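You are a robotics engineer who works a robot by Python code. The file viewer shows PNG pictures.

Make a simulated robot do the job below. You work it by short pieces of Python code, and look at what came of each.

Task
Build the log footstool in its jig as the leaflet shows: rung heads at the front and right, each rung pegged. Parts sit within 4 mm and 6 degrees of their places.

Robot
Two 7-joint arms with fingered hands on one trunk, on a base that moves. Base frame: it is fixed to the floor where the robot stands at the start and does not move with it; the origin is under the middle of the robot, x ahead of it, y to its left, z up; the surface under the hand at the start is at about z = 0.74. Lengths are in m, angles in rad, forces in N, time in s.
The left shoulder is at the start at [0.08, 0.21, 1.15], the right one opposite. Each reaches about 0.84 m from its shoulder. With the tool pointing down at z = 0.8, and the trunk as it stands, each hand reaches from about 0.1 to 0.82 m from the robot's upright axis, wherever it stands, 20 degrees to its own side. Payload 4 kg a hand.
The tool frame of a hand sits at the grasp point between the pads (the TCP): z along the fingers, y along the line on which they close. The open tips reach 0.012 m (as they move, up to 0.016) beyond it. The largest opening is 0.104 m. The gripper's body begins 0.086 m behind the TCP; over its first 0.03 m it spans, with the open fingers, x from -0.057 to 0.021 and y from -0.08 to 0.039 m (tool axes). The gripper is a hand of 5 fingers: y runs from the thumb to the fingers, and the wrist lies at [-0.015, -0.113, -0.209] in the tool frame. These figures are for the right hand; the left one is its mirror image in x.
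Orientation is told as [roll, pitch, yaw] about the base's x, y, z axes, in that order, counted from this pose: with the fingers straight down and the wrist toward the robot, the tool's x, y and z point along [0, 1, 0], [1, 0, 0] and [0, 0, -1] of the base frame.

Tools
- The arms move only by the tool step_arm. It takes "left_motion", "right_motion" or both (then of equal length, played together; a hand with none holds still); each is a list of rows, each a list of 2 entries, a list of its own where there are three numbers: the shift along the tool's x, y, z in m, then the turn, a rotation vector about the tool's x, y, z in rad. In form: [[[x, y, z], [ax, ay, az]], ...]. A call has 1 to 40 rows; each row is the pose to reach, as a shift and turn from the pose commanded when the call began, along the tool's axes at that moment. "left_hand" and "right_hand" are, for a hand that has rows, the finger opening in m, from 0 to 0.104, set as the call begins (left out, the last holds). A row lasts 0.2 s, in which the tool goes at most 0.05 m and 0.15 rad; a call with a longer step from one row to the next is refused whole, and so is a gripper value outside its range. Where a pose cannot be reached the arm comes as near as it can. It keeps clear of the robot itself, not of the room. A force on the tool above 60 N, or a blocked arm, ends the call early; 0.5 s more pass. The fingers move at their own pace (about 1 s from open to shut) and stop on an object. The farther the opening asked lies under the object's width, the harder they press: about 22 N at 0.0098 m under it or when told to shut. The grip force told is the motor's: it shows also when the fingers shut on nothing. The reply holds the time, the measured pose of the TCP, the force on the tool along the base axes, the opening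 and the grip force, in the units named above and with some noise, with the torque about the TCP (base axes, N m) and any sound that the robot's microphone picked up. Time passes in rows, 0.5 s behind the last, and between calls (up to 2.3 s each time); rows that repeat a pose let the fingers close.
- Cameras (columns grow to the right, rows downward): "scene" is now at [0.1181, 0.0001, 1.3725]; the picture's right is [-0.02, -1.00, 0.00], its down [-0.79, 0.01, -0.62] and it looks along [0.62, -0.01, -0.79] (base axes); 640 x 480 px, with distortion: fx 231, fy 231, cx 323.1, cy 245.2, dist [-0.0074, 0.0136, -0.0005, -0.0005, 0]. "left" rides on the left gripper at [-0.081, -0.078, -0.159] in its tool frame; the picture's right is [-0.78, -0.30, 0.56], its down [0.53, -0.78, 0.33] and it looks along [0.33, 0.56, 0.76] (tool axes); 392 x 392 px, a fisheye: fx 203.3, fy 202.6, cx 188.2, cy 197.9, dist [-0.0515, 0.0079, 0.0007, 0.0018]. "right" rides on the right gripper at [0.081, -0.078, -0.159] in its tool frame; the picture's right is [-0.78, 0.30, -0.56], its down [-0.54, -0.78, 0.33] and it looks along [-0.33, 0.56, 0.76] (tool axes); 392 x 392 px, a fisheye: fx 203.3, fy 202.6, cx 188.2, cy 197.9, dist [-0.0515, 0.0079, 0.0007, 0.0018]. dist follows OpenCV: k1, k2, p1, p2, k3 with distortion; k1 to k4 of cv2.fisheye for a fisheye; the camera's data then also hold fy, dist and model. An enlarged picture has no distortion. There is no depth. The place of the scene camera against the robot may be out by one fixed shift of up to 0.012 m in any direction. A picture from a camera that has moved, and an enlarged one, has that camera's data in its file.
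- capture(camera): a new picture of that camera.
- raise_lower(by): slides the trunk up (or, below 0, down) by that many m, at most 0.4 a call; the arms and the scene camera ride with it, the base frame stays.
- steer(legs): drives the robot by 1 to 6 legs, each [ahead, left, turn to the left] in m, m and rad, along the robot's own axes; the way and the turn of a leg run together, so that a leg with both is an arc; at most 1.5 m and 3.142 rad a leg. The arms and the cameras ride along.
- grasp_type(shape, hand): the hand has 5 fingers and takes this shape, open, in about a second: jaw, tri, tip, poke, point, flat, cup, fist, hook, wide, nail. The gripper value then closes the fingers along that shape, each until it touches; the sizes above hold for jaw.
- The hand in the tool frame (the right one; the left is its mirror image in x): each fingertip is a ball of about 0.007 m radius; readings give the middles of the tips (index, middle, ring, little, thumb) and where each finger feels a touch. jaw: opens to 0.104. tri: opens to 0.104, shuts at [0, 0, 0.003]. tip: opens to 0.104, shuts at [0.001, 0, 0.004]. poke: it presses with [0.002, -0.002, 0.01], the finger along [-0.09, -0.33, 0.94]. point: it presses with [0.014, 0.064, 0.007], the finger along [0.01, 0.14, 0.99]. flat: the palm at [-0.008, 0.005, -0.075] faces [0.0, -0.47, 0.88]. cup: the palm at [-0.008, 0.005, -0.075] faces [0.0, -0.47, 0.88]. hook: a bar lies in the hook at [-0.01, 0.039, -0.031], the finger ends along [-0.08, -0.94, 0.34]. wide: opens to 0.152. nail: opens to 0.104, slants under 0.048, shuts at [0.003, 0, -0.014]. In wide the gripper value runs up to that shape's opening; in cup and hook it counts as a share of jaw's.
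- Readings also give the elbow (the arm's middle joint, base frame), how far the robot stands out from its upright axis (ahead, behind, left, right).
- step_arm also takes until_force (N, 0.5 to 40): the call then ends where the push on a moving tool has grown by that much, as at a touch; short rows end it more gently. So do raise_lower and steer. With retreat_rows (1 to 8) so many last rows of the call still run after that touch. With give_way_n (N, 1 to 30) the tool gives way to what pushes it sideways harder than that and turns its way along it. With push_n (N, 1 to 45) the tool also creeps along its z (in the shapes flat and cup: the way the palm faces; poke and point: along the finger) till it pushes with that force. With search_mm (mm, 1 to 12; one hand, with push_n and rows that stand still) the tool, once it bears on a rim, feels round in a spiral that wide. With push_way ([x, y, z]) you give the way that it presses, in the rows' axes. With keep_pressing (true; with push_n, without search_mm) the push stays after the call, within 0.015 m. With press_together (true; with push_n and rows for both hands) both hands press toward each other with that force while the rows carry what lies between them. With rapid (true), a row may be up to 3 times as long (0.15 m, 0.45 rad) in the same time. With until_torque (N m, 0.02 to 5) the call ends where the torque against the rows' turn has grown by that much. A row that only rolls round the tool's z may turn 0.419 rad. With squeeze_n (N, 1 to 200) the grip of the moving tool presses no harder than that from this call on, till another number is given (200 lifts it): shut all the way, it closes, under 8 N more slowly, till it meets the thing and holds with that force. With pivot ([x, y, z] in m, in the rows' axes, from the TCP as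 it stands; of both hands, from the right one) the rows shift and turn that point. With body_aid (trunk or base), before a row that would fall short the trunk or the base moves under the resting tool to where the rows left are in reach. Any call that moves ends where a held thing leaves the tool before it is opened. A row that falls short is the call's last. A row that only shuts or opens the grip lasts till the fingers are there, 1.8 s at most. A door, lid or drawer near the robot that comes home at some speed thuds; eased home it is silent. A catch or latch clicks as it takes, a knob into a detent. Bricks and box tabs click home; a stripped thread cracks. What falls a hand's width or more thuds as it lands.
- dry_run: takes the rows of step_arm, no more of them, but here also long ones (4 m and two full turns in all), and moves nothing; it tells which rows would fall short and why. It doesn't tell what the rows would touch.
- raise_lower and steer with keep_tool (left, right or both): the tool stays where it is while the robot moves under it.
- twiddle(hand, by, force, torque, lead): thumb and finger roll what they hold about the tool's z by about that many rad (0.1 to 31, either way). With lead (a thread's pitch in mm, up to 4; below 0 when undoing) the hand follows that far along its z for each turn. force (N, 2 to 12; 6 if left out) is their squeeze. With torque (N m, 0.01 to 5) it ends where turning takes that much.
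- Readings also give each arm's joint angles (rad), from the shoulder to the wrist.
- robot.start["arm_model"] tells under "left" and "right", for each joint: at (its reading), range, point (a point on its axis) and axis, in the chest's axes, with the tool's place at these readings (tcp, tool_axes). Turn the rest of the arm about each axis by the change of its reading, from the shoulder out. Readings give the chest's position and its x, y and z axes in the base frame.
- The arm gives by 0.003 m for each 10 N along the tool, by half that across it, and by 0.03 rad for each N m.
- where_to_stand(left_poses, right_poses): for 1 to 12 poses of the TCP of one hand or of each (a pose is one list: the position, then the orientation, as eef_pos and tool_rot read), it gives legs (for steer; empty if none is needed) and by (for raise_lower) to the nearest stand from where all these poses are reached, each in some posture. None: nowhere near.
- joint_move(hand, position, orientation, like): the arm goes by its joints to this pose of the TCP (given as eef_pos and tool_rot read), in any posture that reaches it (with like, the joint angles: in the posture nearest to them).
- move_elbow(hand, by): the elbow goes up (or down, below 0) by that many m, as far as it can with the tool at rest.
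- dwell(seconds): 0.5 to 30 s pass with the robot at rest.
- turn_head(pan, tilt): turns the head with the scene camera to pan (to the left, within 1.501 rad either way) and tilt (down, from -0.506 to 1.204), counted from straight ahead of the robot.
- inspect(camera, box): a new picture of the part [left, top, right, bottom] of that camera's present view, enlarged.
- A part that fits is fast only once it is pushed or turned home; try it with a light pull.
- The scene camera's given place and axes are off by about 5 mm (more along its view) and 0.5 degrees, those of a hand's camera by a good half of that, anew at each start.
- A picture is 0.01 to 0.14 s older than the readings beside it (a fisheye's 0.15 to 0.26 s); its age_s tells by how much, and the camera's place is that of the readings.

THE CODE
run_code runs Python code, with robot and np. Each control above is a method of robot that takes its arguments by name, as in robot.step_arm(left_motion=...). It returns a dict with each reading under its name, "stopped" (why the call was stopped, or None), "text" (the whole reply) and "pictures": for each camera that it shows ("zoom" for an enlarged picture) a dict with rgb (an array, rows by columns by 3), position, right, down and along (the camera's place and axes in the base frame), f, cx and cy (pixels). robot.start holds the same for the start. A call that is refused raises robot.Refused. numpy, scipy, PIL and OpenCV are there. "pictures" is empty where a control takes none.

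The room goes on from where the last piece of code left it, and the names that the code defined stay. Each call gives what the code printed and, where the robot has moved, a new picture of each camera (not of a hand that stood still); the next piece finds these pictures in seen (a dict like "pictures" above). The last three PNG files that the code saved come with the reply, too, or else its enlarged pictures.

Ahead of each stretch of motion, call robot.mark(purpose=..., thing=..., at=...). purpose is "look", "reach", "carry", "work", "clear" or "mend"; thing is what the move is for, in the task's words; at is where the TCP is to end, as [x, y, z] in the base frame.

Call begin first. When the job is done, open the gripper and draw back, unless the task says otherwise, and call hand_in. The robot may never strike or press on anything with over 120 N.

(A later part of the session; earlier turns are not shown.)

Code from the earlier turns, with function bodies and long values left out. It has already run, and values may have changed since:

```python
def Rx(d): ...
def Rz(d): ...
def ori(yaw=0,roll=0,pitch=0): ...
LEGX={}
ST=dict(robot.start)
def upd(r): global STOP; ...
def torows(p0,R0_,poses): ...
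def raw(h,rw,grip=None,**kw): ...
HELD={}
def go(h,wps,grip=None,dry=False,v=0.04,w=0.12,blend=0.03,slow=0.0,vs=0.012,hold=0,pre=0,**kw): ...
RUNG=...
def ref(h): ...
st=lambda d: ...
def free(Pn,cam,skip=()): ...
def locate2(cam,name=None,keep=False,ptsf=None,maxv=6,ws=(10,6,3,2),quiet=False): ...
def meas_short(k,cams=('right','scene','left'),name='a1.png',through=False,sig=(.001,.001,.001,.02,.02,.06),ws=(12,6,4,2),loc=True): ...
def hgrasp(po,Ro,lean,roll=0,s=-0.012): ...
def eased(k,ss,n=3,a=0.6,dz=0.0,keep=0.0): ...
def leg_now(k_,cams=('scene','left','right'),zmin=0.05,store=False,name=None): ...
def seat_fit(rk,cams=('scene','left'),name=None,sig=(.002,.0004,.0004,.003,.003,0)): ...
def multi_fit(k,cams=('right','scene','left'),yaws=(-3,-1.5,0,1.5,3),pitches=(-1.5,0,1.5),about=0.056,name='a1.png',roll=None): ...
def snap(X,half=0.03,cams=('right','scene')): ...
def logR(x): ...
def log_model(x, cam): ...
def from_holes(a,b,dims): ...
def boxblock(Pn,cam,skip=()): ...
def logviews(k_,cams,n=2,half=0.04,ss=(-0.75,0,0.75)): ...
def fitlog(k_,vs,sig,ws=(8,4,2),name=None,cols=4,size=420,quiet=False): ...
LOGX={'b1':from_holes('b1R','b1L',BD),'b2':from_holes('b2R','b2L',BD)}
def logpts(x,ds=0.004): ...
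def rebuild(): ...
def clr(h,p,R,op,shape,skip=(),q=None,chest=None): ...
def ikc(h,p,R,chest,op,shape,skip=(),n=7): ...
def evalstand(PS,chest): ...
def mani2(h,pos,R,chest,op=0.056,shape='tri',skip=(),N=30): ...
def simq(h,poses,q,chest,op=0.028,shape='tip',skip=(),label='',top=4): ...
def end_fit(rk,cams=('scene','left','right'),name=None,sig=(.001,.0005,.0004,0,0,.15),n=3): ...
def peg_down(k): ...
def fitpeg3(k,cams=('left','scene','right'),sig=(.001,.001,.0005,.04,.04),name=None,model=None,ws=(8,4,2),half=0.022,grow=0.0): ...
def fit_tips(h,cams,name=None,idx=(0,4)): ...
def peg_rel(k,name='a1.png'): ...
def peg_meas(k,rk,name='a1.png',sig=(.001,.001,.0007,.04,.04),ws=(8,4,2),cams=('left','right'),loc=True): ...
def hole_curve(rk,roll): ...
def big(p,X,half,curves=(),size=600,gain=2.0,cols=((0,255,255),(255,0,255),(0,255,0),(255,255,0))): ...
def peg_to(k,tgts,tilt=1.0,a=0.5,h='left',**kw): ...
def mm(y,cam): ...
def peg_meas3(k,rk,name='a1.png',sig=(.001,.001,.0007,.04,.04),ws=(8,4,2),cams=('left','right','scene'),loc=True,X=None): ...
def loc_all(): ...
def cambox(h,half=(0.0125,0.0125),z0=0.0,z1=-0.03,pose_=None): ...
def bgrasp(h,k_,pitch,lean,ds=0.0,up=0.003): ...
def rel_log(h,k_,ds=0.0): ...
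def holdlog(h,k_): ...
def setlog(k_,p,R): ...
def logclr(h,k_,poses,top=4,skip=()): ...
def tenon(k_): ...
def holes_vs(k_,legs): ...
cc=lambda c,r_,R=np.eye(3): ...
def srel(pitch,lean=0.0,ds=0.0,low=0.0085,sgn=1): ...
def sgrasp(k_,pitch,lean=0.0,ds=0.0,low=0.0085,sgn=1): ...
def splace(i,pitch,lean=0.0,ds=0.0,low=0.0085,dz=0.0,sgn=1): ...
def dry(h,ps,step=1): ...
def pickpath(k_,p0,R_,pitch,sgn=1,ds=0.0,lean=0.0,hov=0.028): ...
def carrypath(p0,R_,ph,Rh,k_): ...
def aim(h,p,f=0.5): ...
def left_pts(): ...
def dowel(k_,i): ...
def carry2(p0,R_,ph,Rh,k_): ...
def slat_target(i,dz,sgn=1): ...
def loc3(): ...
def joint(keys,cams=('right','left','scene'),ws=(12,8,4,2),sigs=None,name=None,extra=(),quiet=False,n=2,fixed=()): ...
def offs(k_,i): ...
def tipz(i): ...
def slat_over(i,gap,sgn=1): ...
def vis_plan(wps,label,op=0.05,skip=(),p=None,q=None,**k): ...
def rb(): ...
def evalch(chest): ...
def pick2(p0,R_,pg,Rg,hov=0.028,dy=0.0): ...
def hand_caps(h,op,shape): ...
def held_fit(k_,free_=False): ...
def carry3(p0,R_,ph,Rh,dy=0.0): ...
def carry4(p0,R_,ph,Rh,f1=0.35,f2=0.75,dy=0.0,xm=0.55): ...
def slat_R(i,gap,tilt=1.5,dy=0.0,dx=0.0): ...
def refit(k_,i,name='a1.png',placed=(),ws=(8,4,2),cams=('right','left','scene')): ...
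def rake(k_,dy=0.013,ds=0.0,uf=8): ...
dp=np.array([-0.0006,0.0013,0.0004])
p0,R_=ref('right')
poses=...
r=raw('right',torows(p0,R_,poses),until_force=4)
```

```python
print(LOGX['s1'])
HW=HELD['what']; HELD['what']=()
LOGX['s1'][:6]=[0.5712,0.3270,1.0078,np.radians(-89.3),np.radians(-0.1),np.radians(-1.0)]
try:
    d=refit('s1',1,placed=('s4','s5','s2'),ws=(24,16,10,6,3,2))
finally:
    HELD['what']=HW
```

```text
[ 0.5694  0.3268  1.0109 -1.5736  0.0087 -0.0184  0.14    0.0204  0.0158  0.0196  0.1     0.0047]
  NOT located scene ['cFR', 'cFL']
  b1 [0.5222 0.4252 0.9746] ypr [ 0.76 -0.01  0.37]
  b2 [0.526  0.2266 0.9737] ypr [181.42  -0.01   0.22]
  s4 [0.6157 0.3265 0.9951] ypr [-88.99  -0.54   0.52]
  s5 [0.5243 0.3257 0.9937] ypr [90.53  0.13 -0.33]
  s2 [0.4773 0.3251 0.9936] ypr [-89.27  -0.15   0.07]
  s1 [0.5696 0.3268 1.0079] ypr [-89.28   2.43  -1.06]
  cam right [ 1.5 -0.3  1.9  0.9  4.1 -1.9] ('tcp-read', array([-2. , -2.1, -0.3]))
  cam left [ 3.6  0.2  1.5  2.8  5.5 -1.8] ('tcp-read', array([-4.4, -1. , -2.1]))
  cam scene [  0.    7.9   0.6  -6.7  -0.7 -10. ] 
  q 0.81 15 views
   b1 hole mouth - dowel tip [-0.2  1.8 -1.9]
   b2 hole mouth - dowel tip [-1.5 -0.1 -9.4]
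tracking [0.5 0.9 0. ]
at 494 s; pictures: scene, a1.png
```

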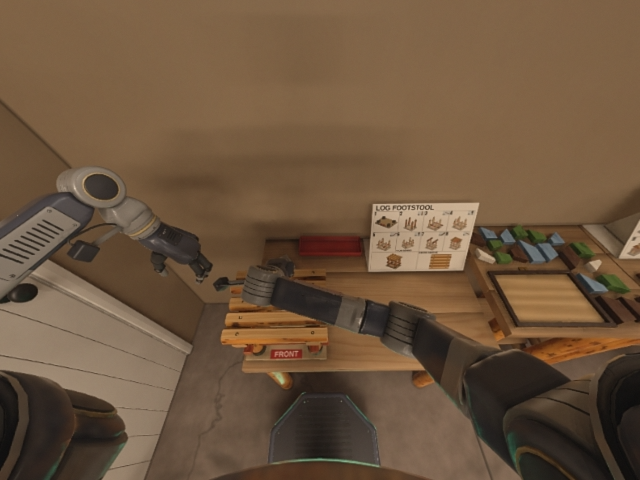

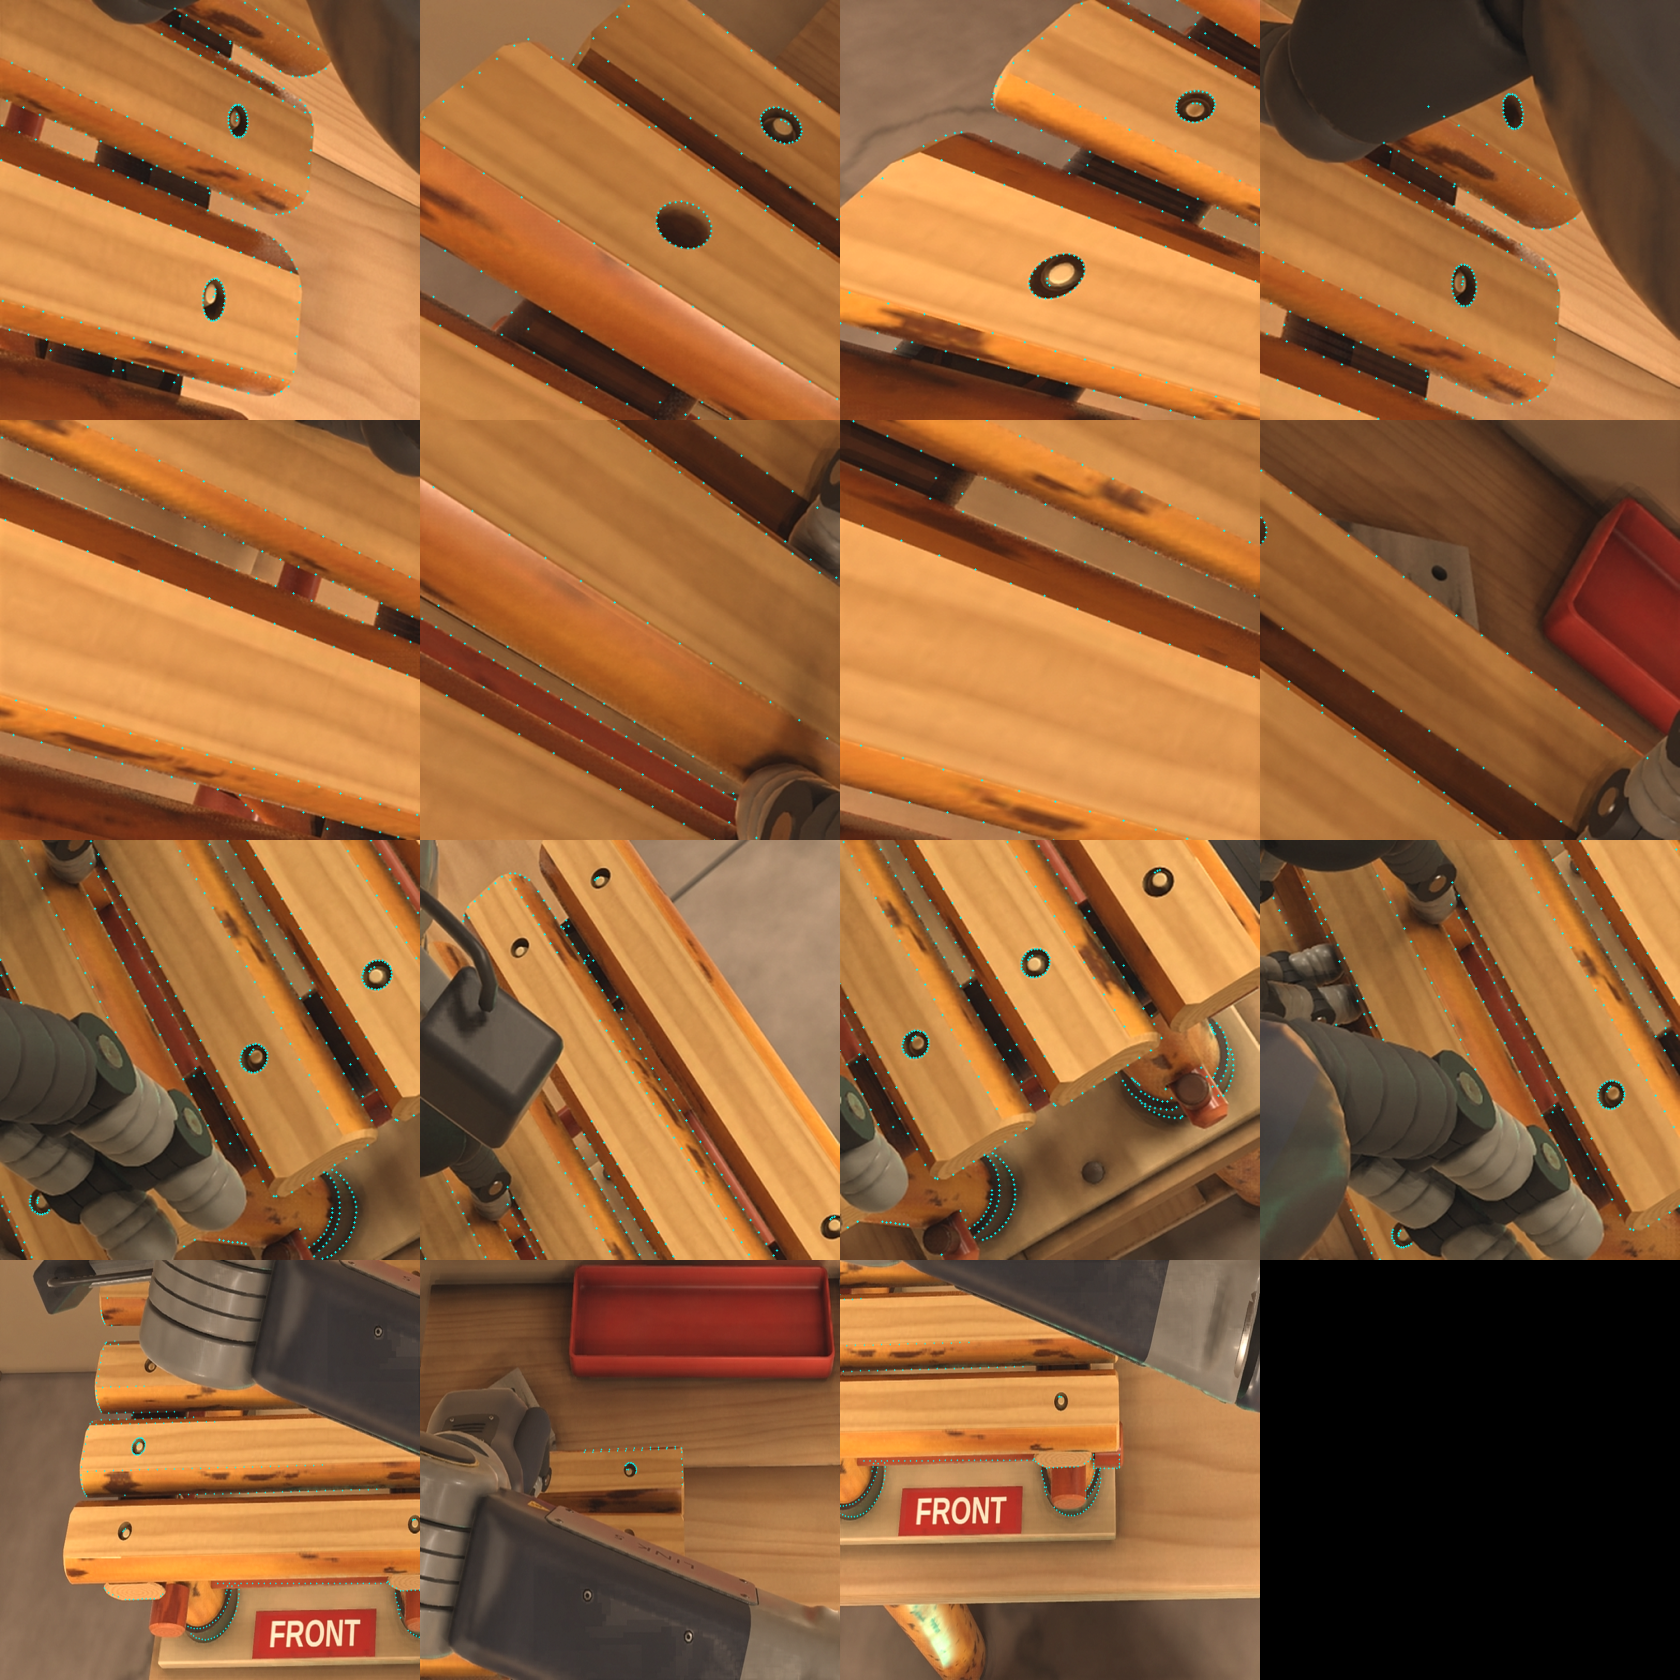

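```python
p0,R_=ref('right')
poses=[(p0+[0.0002,-0.0009,0.0],Rx(-0.3)@R_),(p0+[0.0003,-0.0014,-0.0002],Rx(-1.0)@R_),(p0+[0.0003,-0.0014,-0.0004],Rx(-1.6)@R_),(p0+[0.0003,-0.0014,-0.0005],Rx(-1.7)@R_)]
r=raw('right',torows(p0,R_,poses),until_force=4)
HW=HELD['what']; HELD['what']=()
if ST['right_gripper_width']<0.029:
    LOGX['s1'][:6]=[0.5705,0.3258,0.9937,np.radians(-89.4),0,0]; HW=()
else:
    LOGX['s1'][:6]=[0.5700,0.3258,1.0070,np.radians(-89.3),np.radians(0.5),np.radians(-1.0)]
try:
    d=refit('s1',1,placed=('s4','s5','s2'),ws=(24,16,10,6,3,2))
finally:
    HELD['what']=HW
```

```text
t 495.2 stopped: None
right tcp [0.5718 0.327  1.0029] [-3.1 -0.1  1.2] read [0.5726, 0.3279, 1.0019] F [-1.1, -0.7, -0.3] M [0.03, -0.01, 0.01] w 0.0309 gf 17.8 
   q [-0.309, 0.693, -1.03, 1.314, -0.051, -1.538, 1.234] el [0.3889, 0.0326, 1.1613] chest [0.1304, 0.2037, 1.3978]
  > right_touch: [[0.0098, 0.0188, 0.0061], [-0.0076, 0.018, 0.0048], -, -, [0.0005, -0.0206, 0.0057]]
  > right joints allow a turn about the tool's z of: [1.047, -2.618]
  NOT located scene ['cFR', 'cFL']
  b1 [0.5217 0.425  0.9745] ypr [ 0.32 -0.03  0.35]
  b2 [0.5228 0.2268 0.9737] ypr [180.78   0.     0.2 ]
  s4 [0.6157 0.3254 0.9908] ypr [-88.86   0.77   0.45]
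  s5 [0.5228 0.3253 0.993 ] ypr [89.99 -0.11  0.29]
  s2 [0.4758 0.3251 0.9932] ypr [-89.79  -0.02  -0.62]
  s1 [0.5686 0.3249 1.0057] ypr [-89.94   0.72  -1.56]
  cam right [-0.1  1.7 -0.  -6.8 -9.2  6.5] ('tcp-read', array([-2.8, -1.7, -2.1]))
  cam left [2.1 0.6 1.5 0.5 4.2 8.4] ('tcp-read', array([-4.3, -1.7, -2.5]))
  cam scene [ 0.  -0.9  0.1 -0.  -5.9  5.5] 
  q 0.8 15 views
   b1 hole mouth - dowel tip [ 0.2 -0.  -7. ]
   b2 hole mouth - dowel tip [-0.6 -2.4 -8.6]
tracking [-0.2 -0.4  0.1]
at 495 s; pictures: scene, a1.png
```

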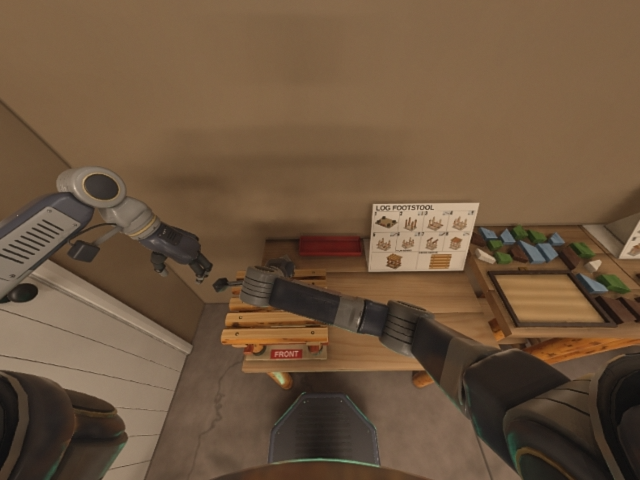

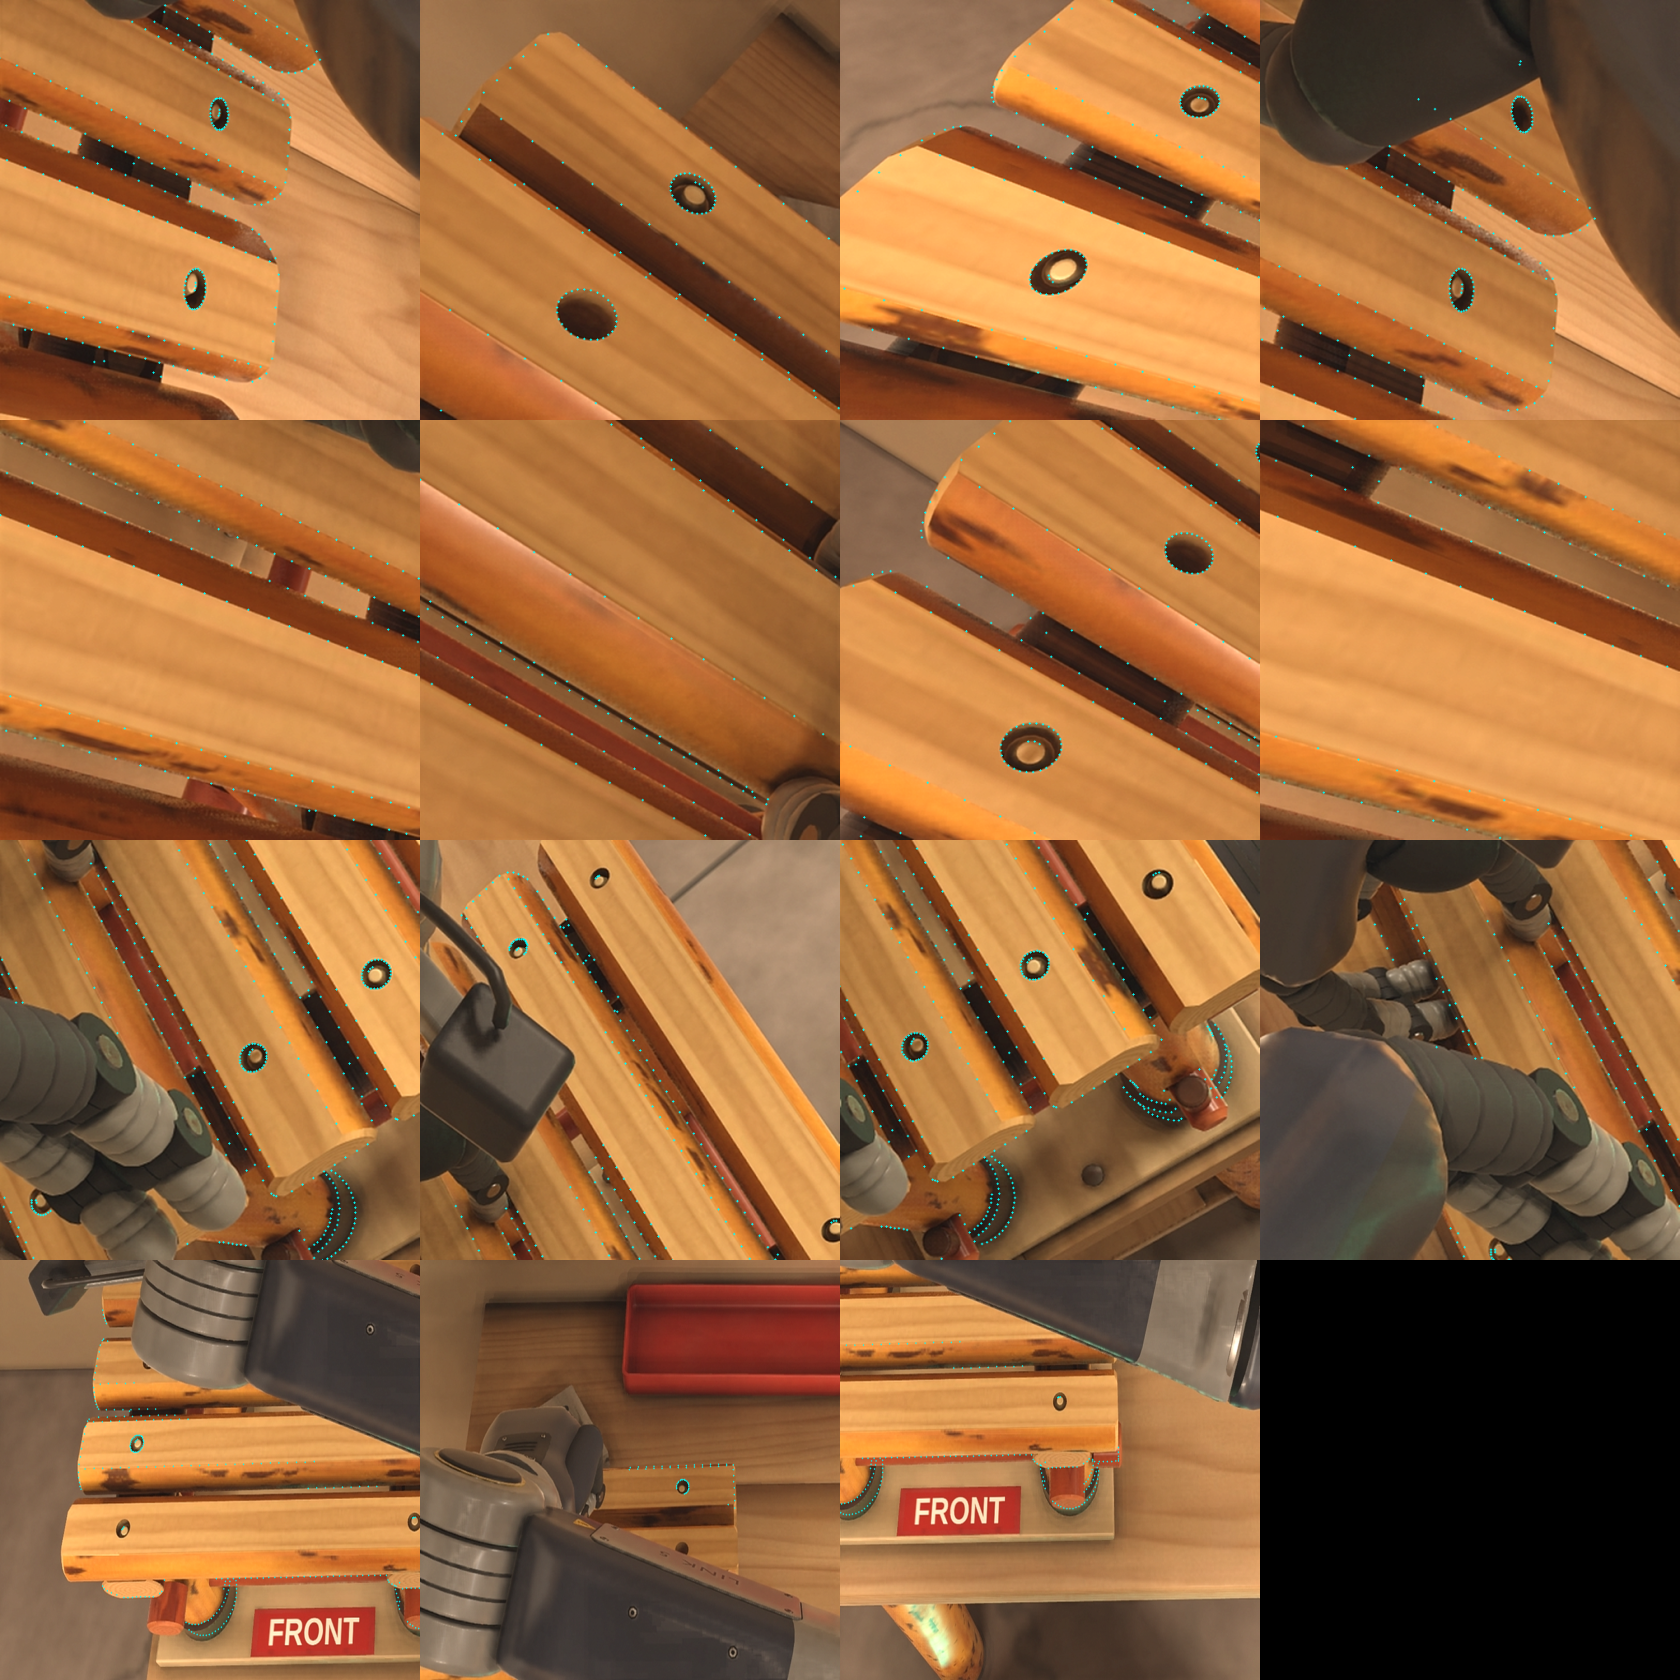

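```python
p0,R_=ref('right')
poses=[(p0+[0,0.0003,-z],R_) for z in (0.0015,0.003,0.0045,0.0055)]
r=raw('right',torows(p0,R_,poses),until_force=3)
print(ST['right_gripper_width'])
```

```text
t 496.6 stopped: stopped in row 4 (right hand): the force on the tool changed by as much as was asked; the commanded pose now lies on the row's line, as far along as the tool got
right tcp [0.5723 0.327  1.0014] [-2.9 -0.3  1.3] read [0.5732, 0.3295, 1.0006] F [1.1, 0.7, 3.6] M [-0.03, -0.04, 0.0] w 0.0267 gf 4.7 
   q [-0.311, 0.691, -1.028, 1.309, -0.054, -1.531, 1.236] el [0.3856, 0.0314, 1.1591] chest [0.1309, 0.2028, 1.3971]
  > right_touch: [[0.0087, 0.0138, 0.0088], [-0.0053, 0.0161, 0.011], -, -, [0.0014, -0.0134, 0.0067]]
  > right joints allow a turn about the tool's z of: [1.047, -2.618]
  > stopped in row 4 (right hand): the force on the tool changed by as much as was asked; the commanded pose now lies on the row's line, as far along as the tool got
0.0267
at 497 s; pictures: scene, right
```

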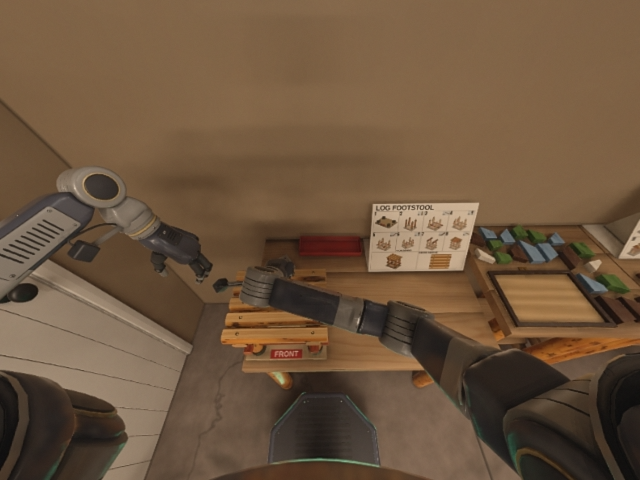

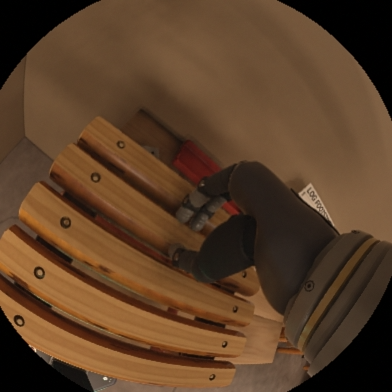

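```python
HELD['what']=()
LOGX['s1'][:6]=[0.5705,0.3258,0.9937,np.radians(-89.6),0,0]
for k,v in dict(s4=(0.6170,0.3261,0.9935),s5=(0.5250,0.3257,0.9938),s2=(0.4780,0.3252,0.9939)).items():
    LOGX[k][:3]=v; LOGX[k][4:6]=0
d=refit('s1',1,placed=('s4','s5','s2'),ws=(16,10,6,3,2))
import inspect as _i
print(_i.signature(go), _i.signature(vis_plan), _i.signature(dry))
print(ref('right'))
```

```text
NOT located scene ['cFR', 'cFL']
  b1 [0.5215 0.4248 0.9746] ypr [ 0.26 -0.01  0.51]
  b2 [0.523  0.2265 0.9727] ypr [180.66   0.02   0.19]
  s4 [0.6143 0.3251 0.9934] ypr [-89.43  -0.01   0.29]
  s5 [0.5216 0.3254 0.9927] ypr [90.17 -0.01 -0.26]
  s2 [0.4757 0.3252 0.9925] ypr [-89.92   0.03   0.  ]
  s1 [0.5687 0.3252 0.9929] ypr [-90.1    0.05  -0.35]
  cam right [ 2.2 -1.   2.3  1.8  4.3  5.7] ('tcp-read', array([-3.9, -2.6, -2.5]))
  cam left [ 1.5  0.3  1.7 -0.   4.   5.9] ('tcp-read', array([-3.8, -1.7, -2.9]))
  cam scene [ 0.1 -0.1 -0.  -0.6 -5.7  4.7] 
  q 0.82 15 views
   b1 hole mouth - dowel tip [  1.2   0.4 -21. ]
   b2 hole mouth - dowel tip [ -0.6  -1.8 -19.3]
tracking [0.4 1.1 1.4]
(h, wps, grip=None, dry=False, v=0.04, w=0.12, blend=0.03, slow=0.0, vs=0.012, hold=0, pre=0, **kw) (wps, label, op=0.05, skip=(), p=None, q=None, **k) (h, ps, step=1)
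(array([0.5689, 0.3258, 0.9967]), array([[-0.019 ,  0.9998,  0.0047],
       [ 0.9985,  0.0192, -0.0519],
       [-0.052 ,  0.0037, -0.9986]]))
at 497 s; pictures: scene, a1.png
```

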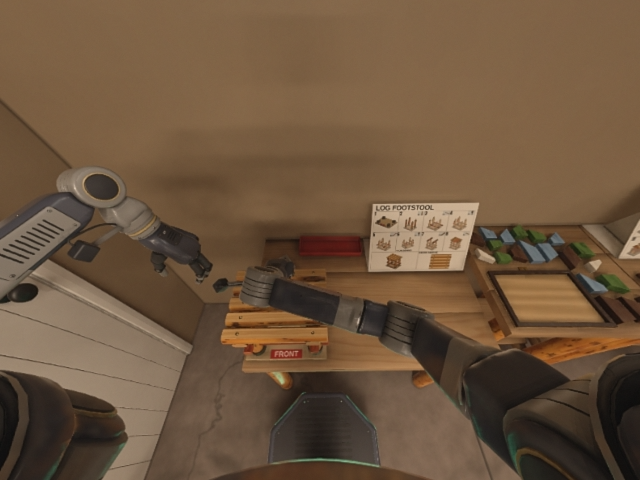

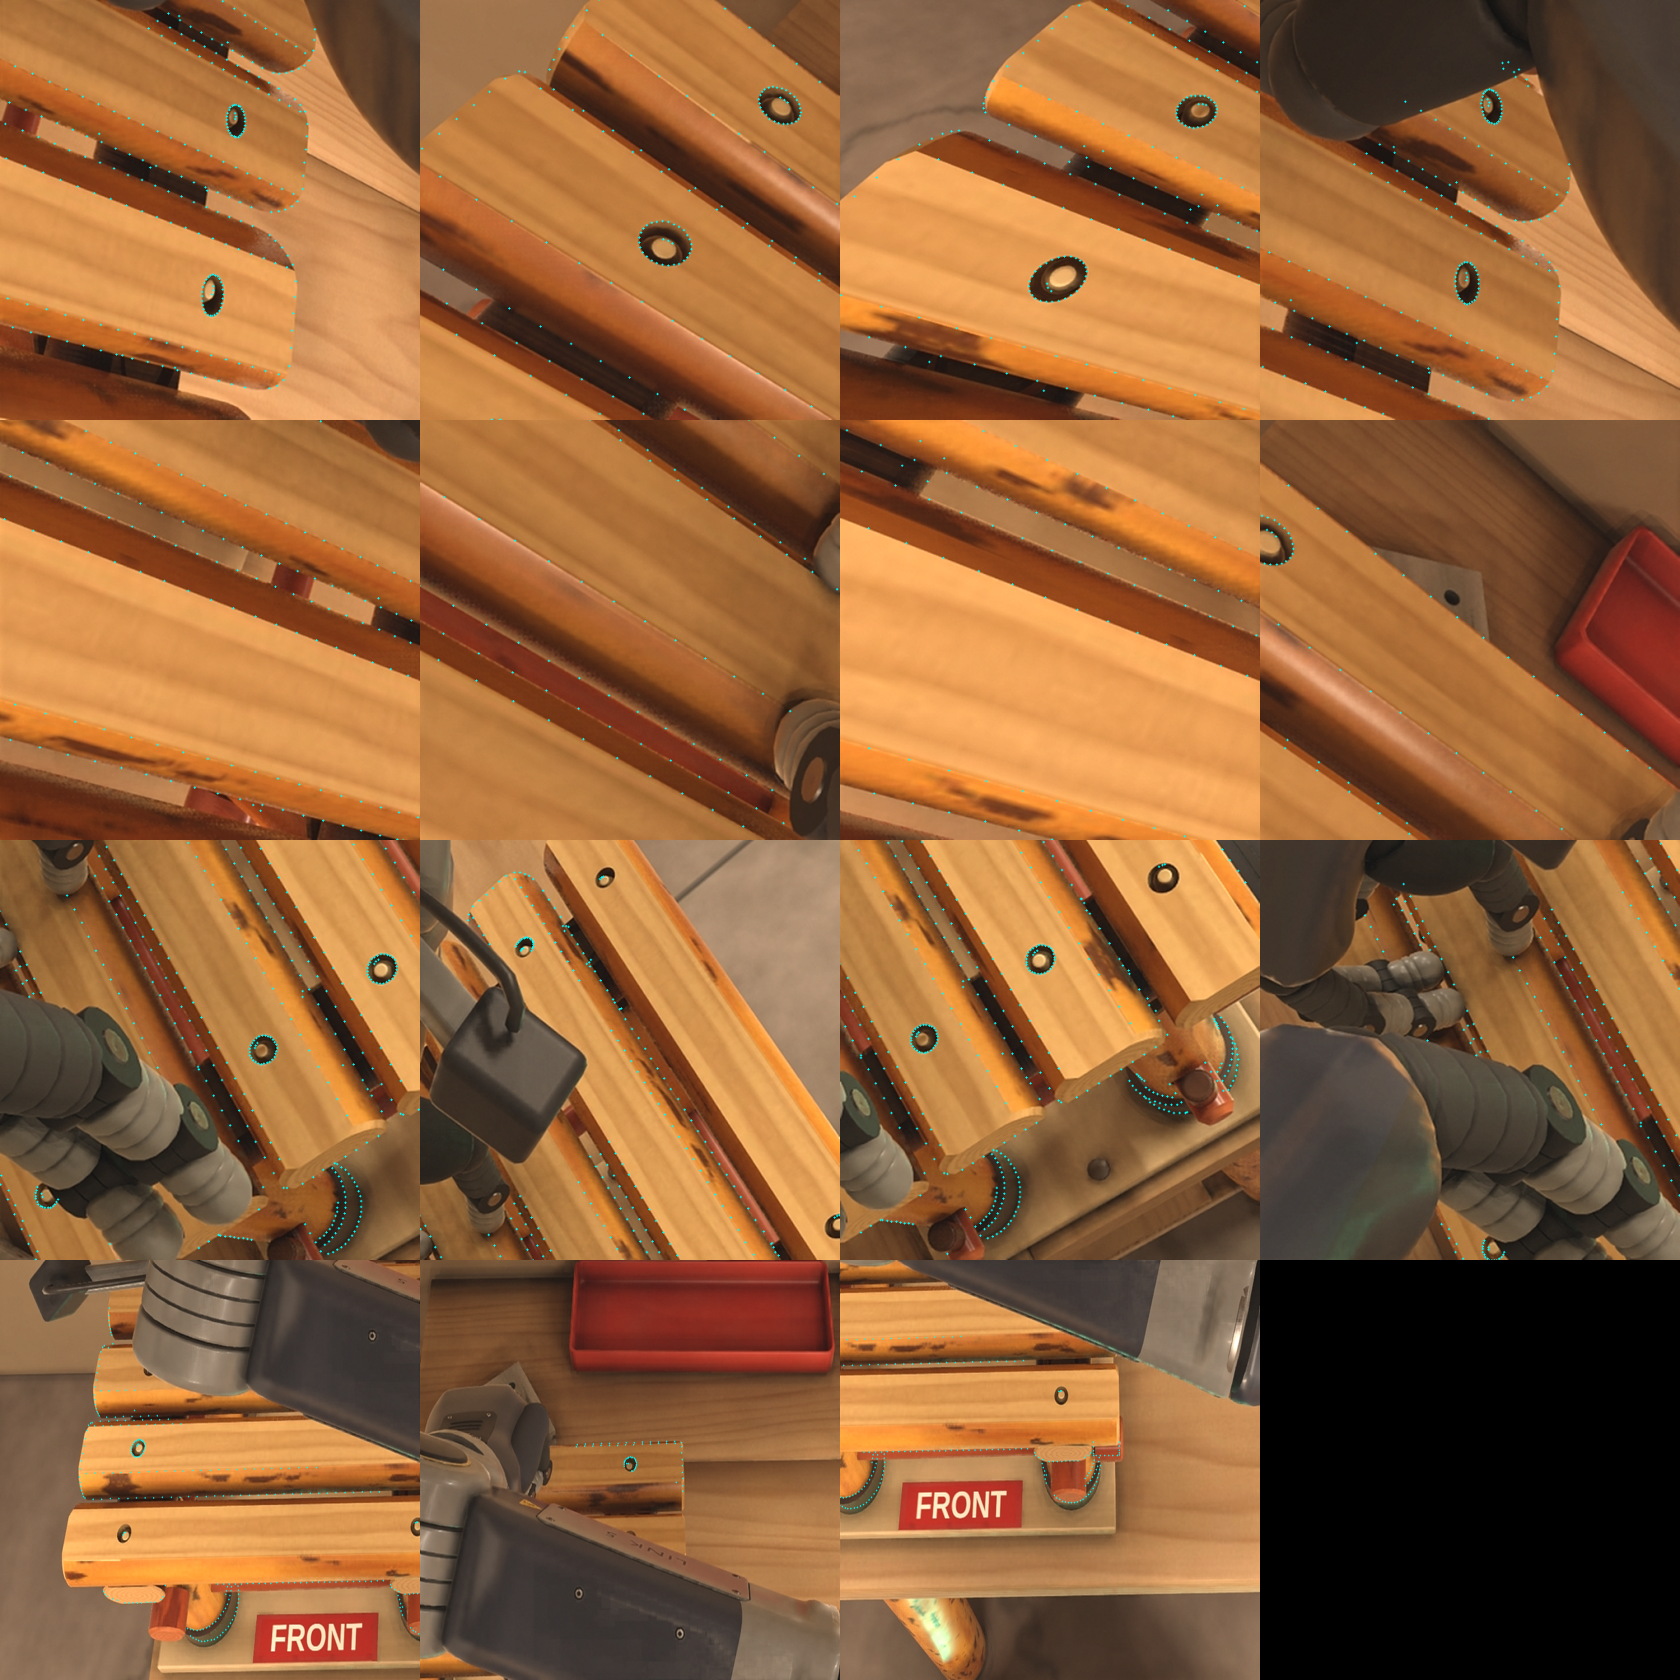

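```python
p0,R_=ref('right')
end=np.array([0.46,0.02,1.07])
wps=[(p0+[0,0,0.03],R_),(np.array([0.555,0.28,1.075]),ori(5)),(end,ori(35))]
print(dry('right',wps))
```

```text
['every row is in reach']
at 497 s; pictures: scene
```

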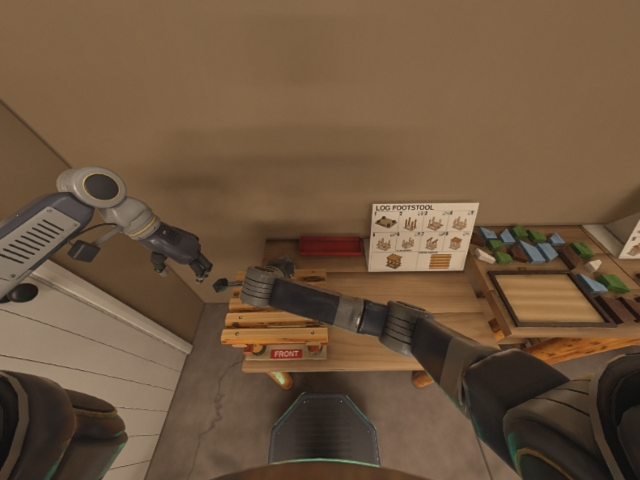

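```python
robot.mark(purpose='clear',thing='fifth slat',at=[0.46,0.02,1.07])
p0,R_=ref('right')
go('right',[(p0+[0,0,0.025],R_)],grip=0.034)
if not ST.get('stopped'):
    go('right',[(np.array([0.555,0.28,1.07]),ori(5)),(end,ori(35))],grip=0.08)
```

```text
t 497.7 stopped: None
right tcp [0.5711 0.326  1.0274] [-3.1 -0.2  1.2] read [0.5724, 0.3273, 1.0259] F [-0.6, 0.0, -0.3] M [-0.02, 0.01, -0.01] w 0.0332 gf 0.2 
   q [-0.312, 0.717, -1.005, 1.365, -0.035, -1.6, 1.206] el [0.3938, 0.0333, 1.1632] chest [0.131, 0.2032, 1.3962]
  > right joints allow a turn about the tool's z of: [1.047, -2.793]
t 501.2 stopped: None
right tcp [0.4588 0.0201 1.0713] [ 0.1  0.3 35. ] read [0.4594, 0.0219, 1.0692] F [-0.2, -0.6, -0.1] M [-0.07, -0.03, -0.03] w 0.0802 gf 0.1 
   q [0.979, -0.227, -0.614, 2.302, 0.408, -1.731, -0.86] el [0.1515, 0.0526, 1.1072] chest [0.1296, 0.2026, 1.3977]
  > right joints allow a turn about the tool's z of: [0.524, -3.84]
at 501 s; pictures: scene, right
```

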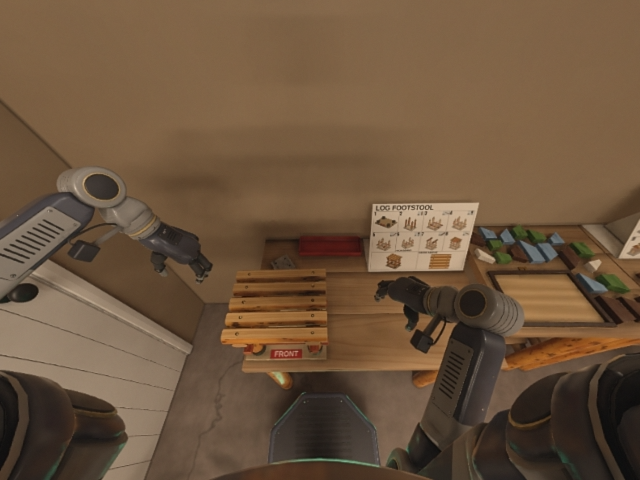

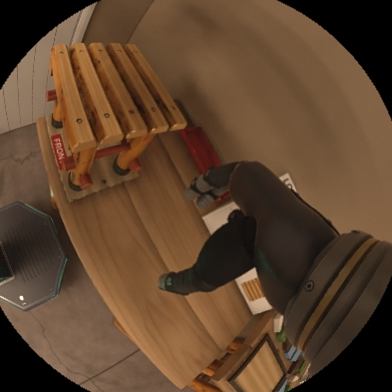

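```python
from PIL import Image
def z(cam,box):
    return robot.inspect(camera=cam,box=box)['pictures']['zoom']['rgb']
def mont(ims,name,n=2,s=760):
    rows=(len(ims)+n-1)//n
    M=Image.new('RGB',(n*s,rows*s))
    for i,im in enumerate(ims):
        I=Image.fromarray(im); f=s/max(I.size); I=I.resize((int(I.size[0]*f),int(I.size[1]*f)),Image.LANCZOS)
        M.paste(I,((i%n)*s,(i//n)*s))
    M.save(name)
mont([z('scene',[212,255,340,383]),z('scene',[365,180,480,295]),z('right',[30,30,200,200]),z('right',[55,120,150,215])],'f1.png')
c=robot.capture(camera='left')['pictures']['left']['rgb']
Image.fromarray(c).resize((980,980),Image.LANCZOS).save('f2.png')
```

```text
at 501 s; pictures: f1.png, f2.png
```

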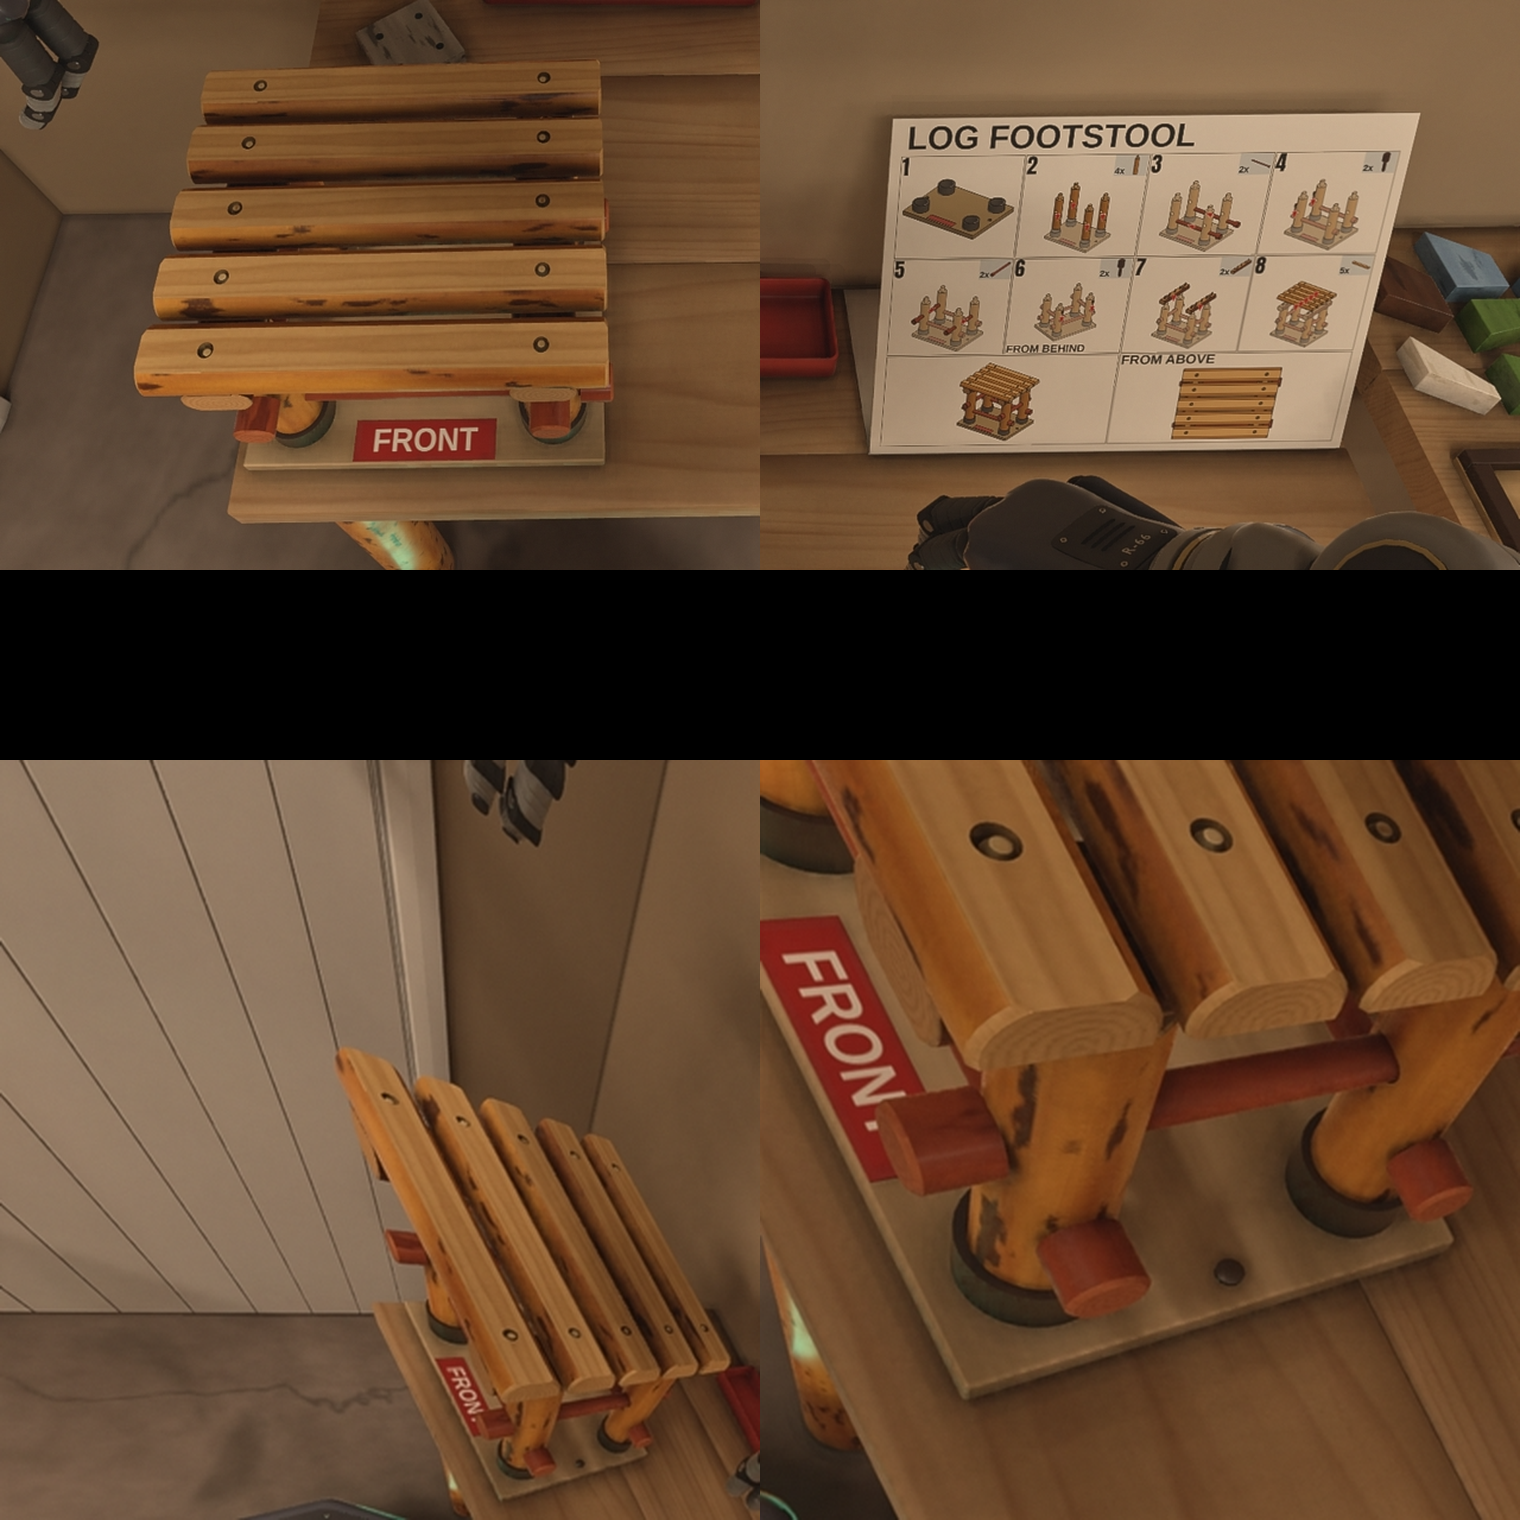

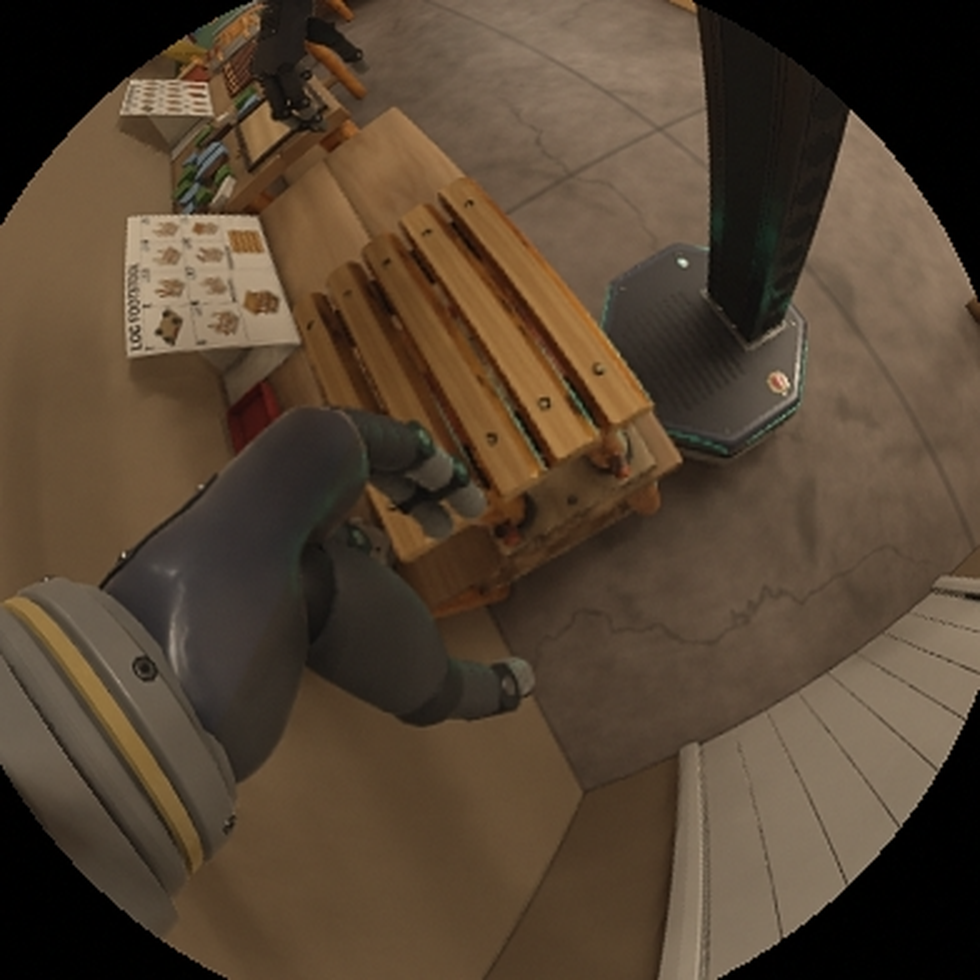

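```python
mont([z('left',[225,160,275,210]),z('left',[180,190,230,240]),z('right',[105,115,175,185]),z('scene',[380,250,412,274])],'f3.png')
print(RUNG); print(LEGX)
```

```text
{'r1': array([0.5905, 0.2034, 0.8254, 1.5725, 0.    , 0.0051, 0.2632, 0.009 , 0.014 , 0.022 , 0.2534, 0.0037]), 'r2': array([ 0.4583,  0.2042,  0.8252,  1.5673,  0.    , -0.0278,  0.2632,  0.009 ,  0.014 ,  0.022 ,  0.2534,  0.0036]), 'r3': array([ 0.4375,  0.4253,  0.8692, -0.0013, -0.0018,  0.0017,  0.1948,  0.009 ,  0.014 ,  0.022 ,  0.185 ,  0.0036]), 'r4': array([ 0.4374,  0.2257,  0.8695,  0.003 , -0.003 ,  0.    ,  0.1948,  0.009 ,  0.014 ,  0.022 ,  0.185 ,  0.0036])}
{'leg4': array([ 0.4589,  0.2255,  0.7579, -0.0008, -0.0007,  0.0061,  0.0219,  0.187 ,  0.2155,  0.0106,  0.0682,  0.1132,  0.0093]), 'leg3': array([ 0.5908,  0.2262,  0.7572,  0.0047,  0.0004, -0.007 ,  0.0219,  0.187 ,  0.2155,  0.0106,  0.0682,  0.1132,  0.0093]), 'leg2': array([ 0.4579,  0.4247,  0.7574, -0.0031,  0.0041,  0.0012,  0.0219,  0.187 ,  0.2155,  0.0106,  0.0682,  0.1132,  0.0093]), 'leg1': array([ 0.5899,  0.4253,  0.7578,  0.0072, -0.0003, -0.0084,  0.0219,  0.187 ,  0.2155,  0.0106,  0.0682,  0.1132,  0.0093])}
at 501 s; pictures: f3.png
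```

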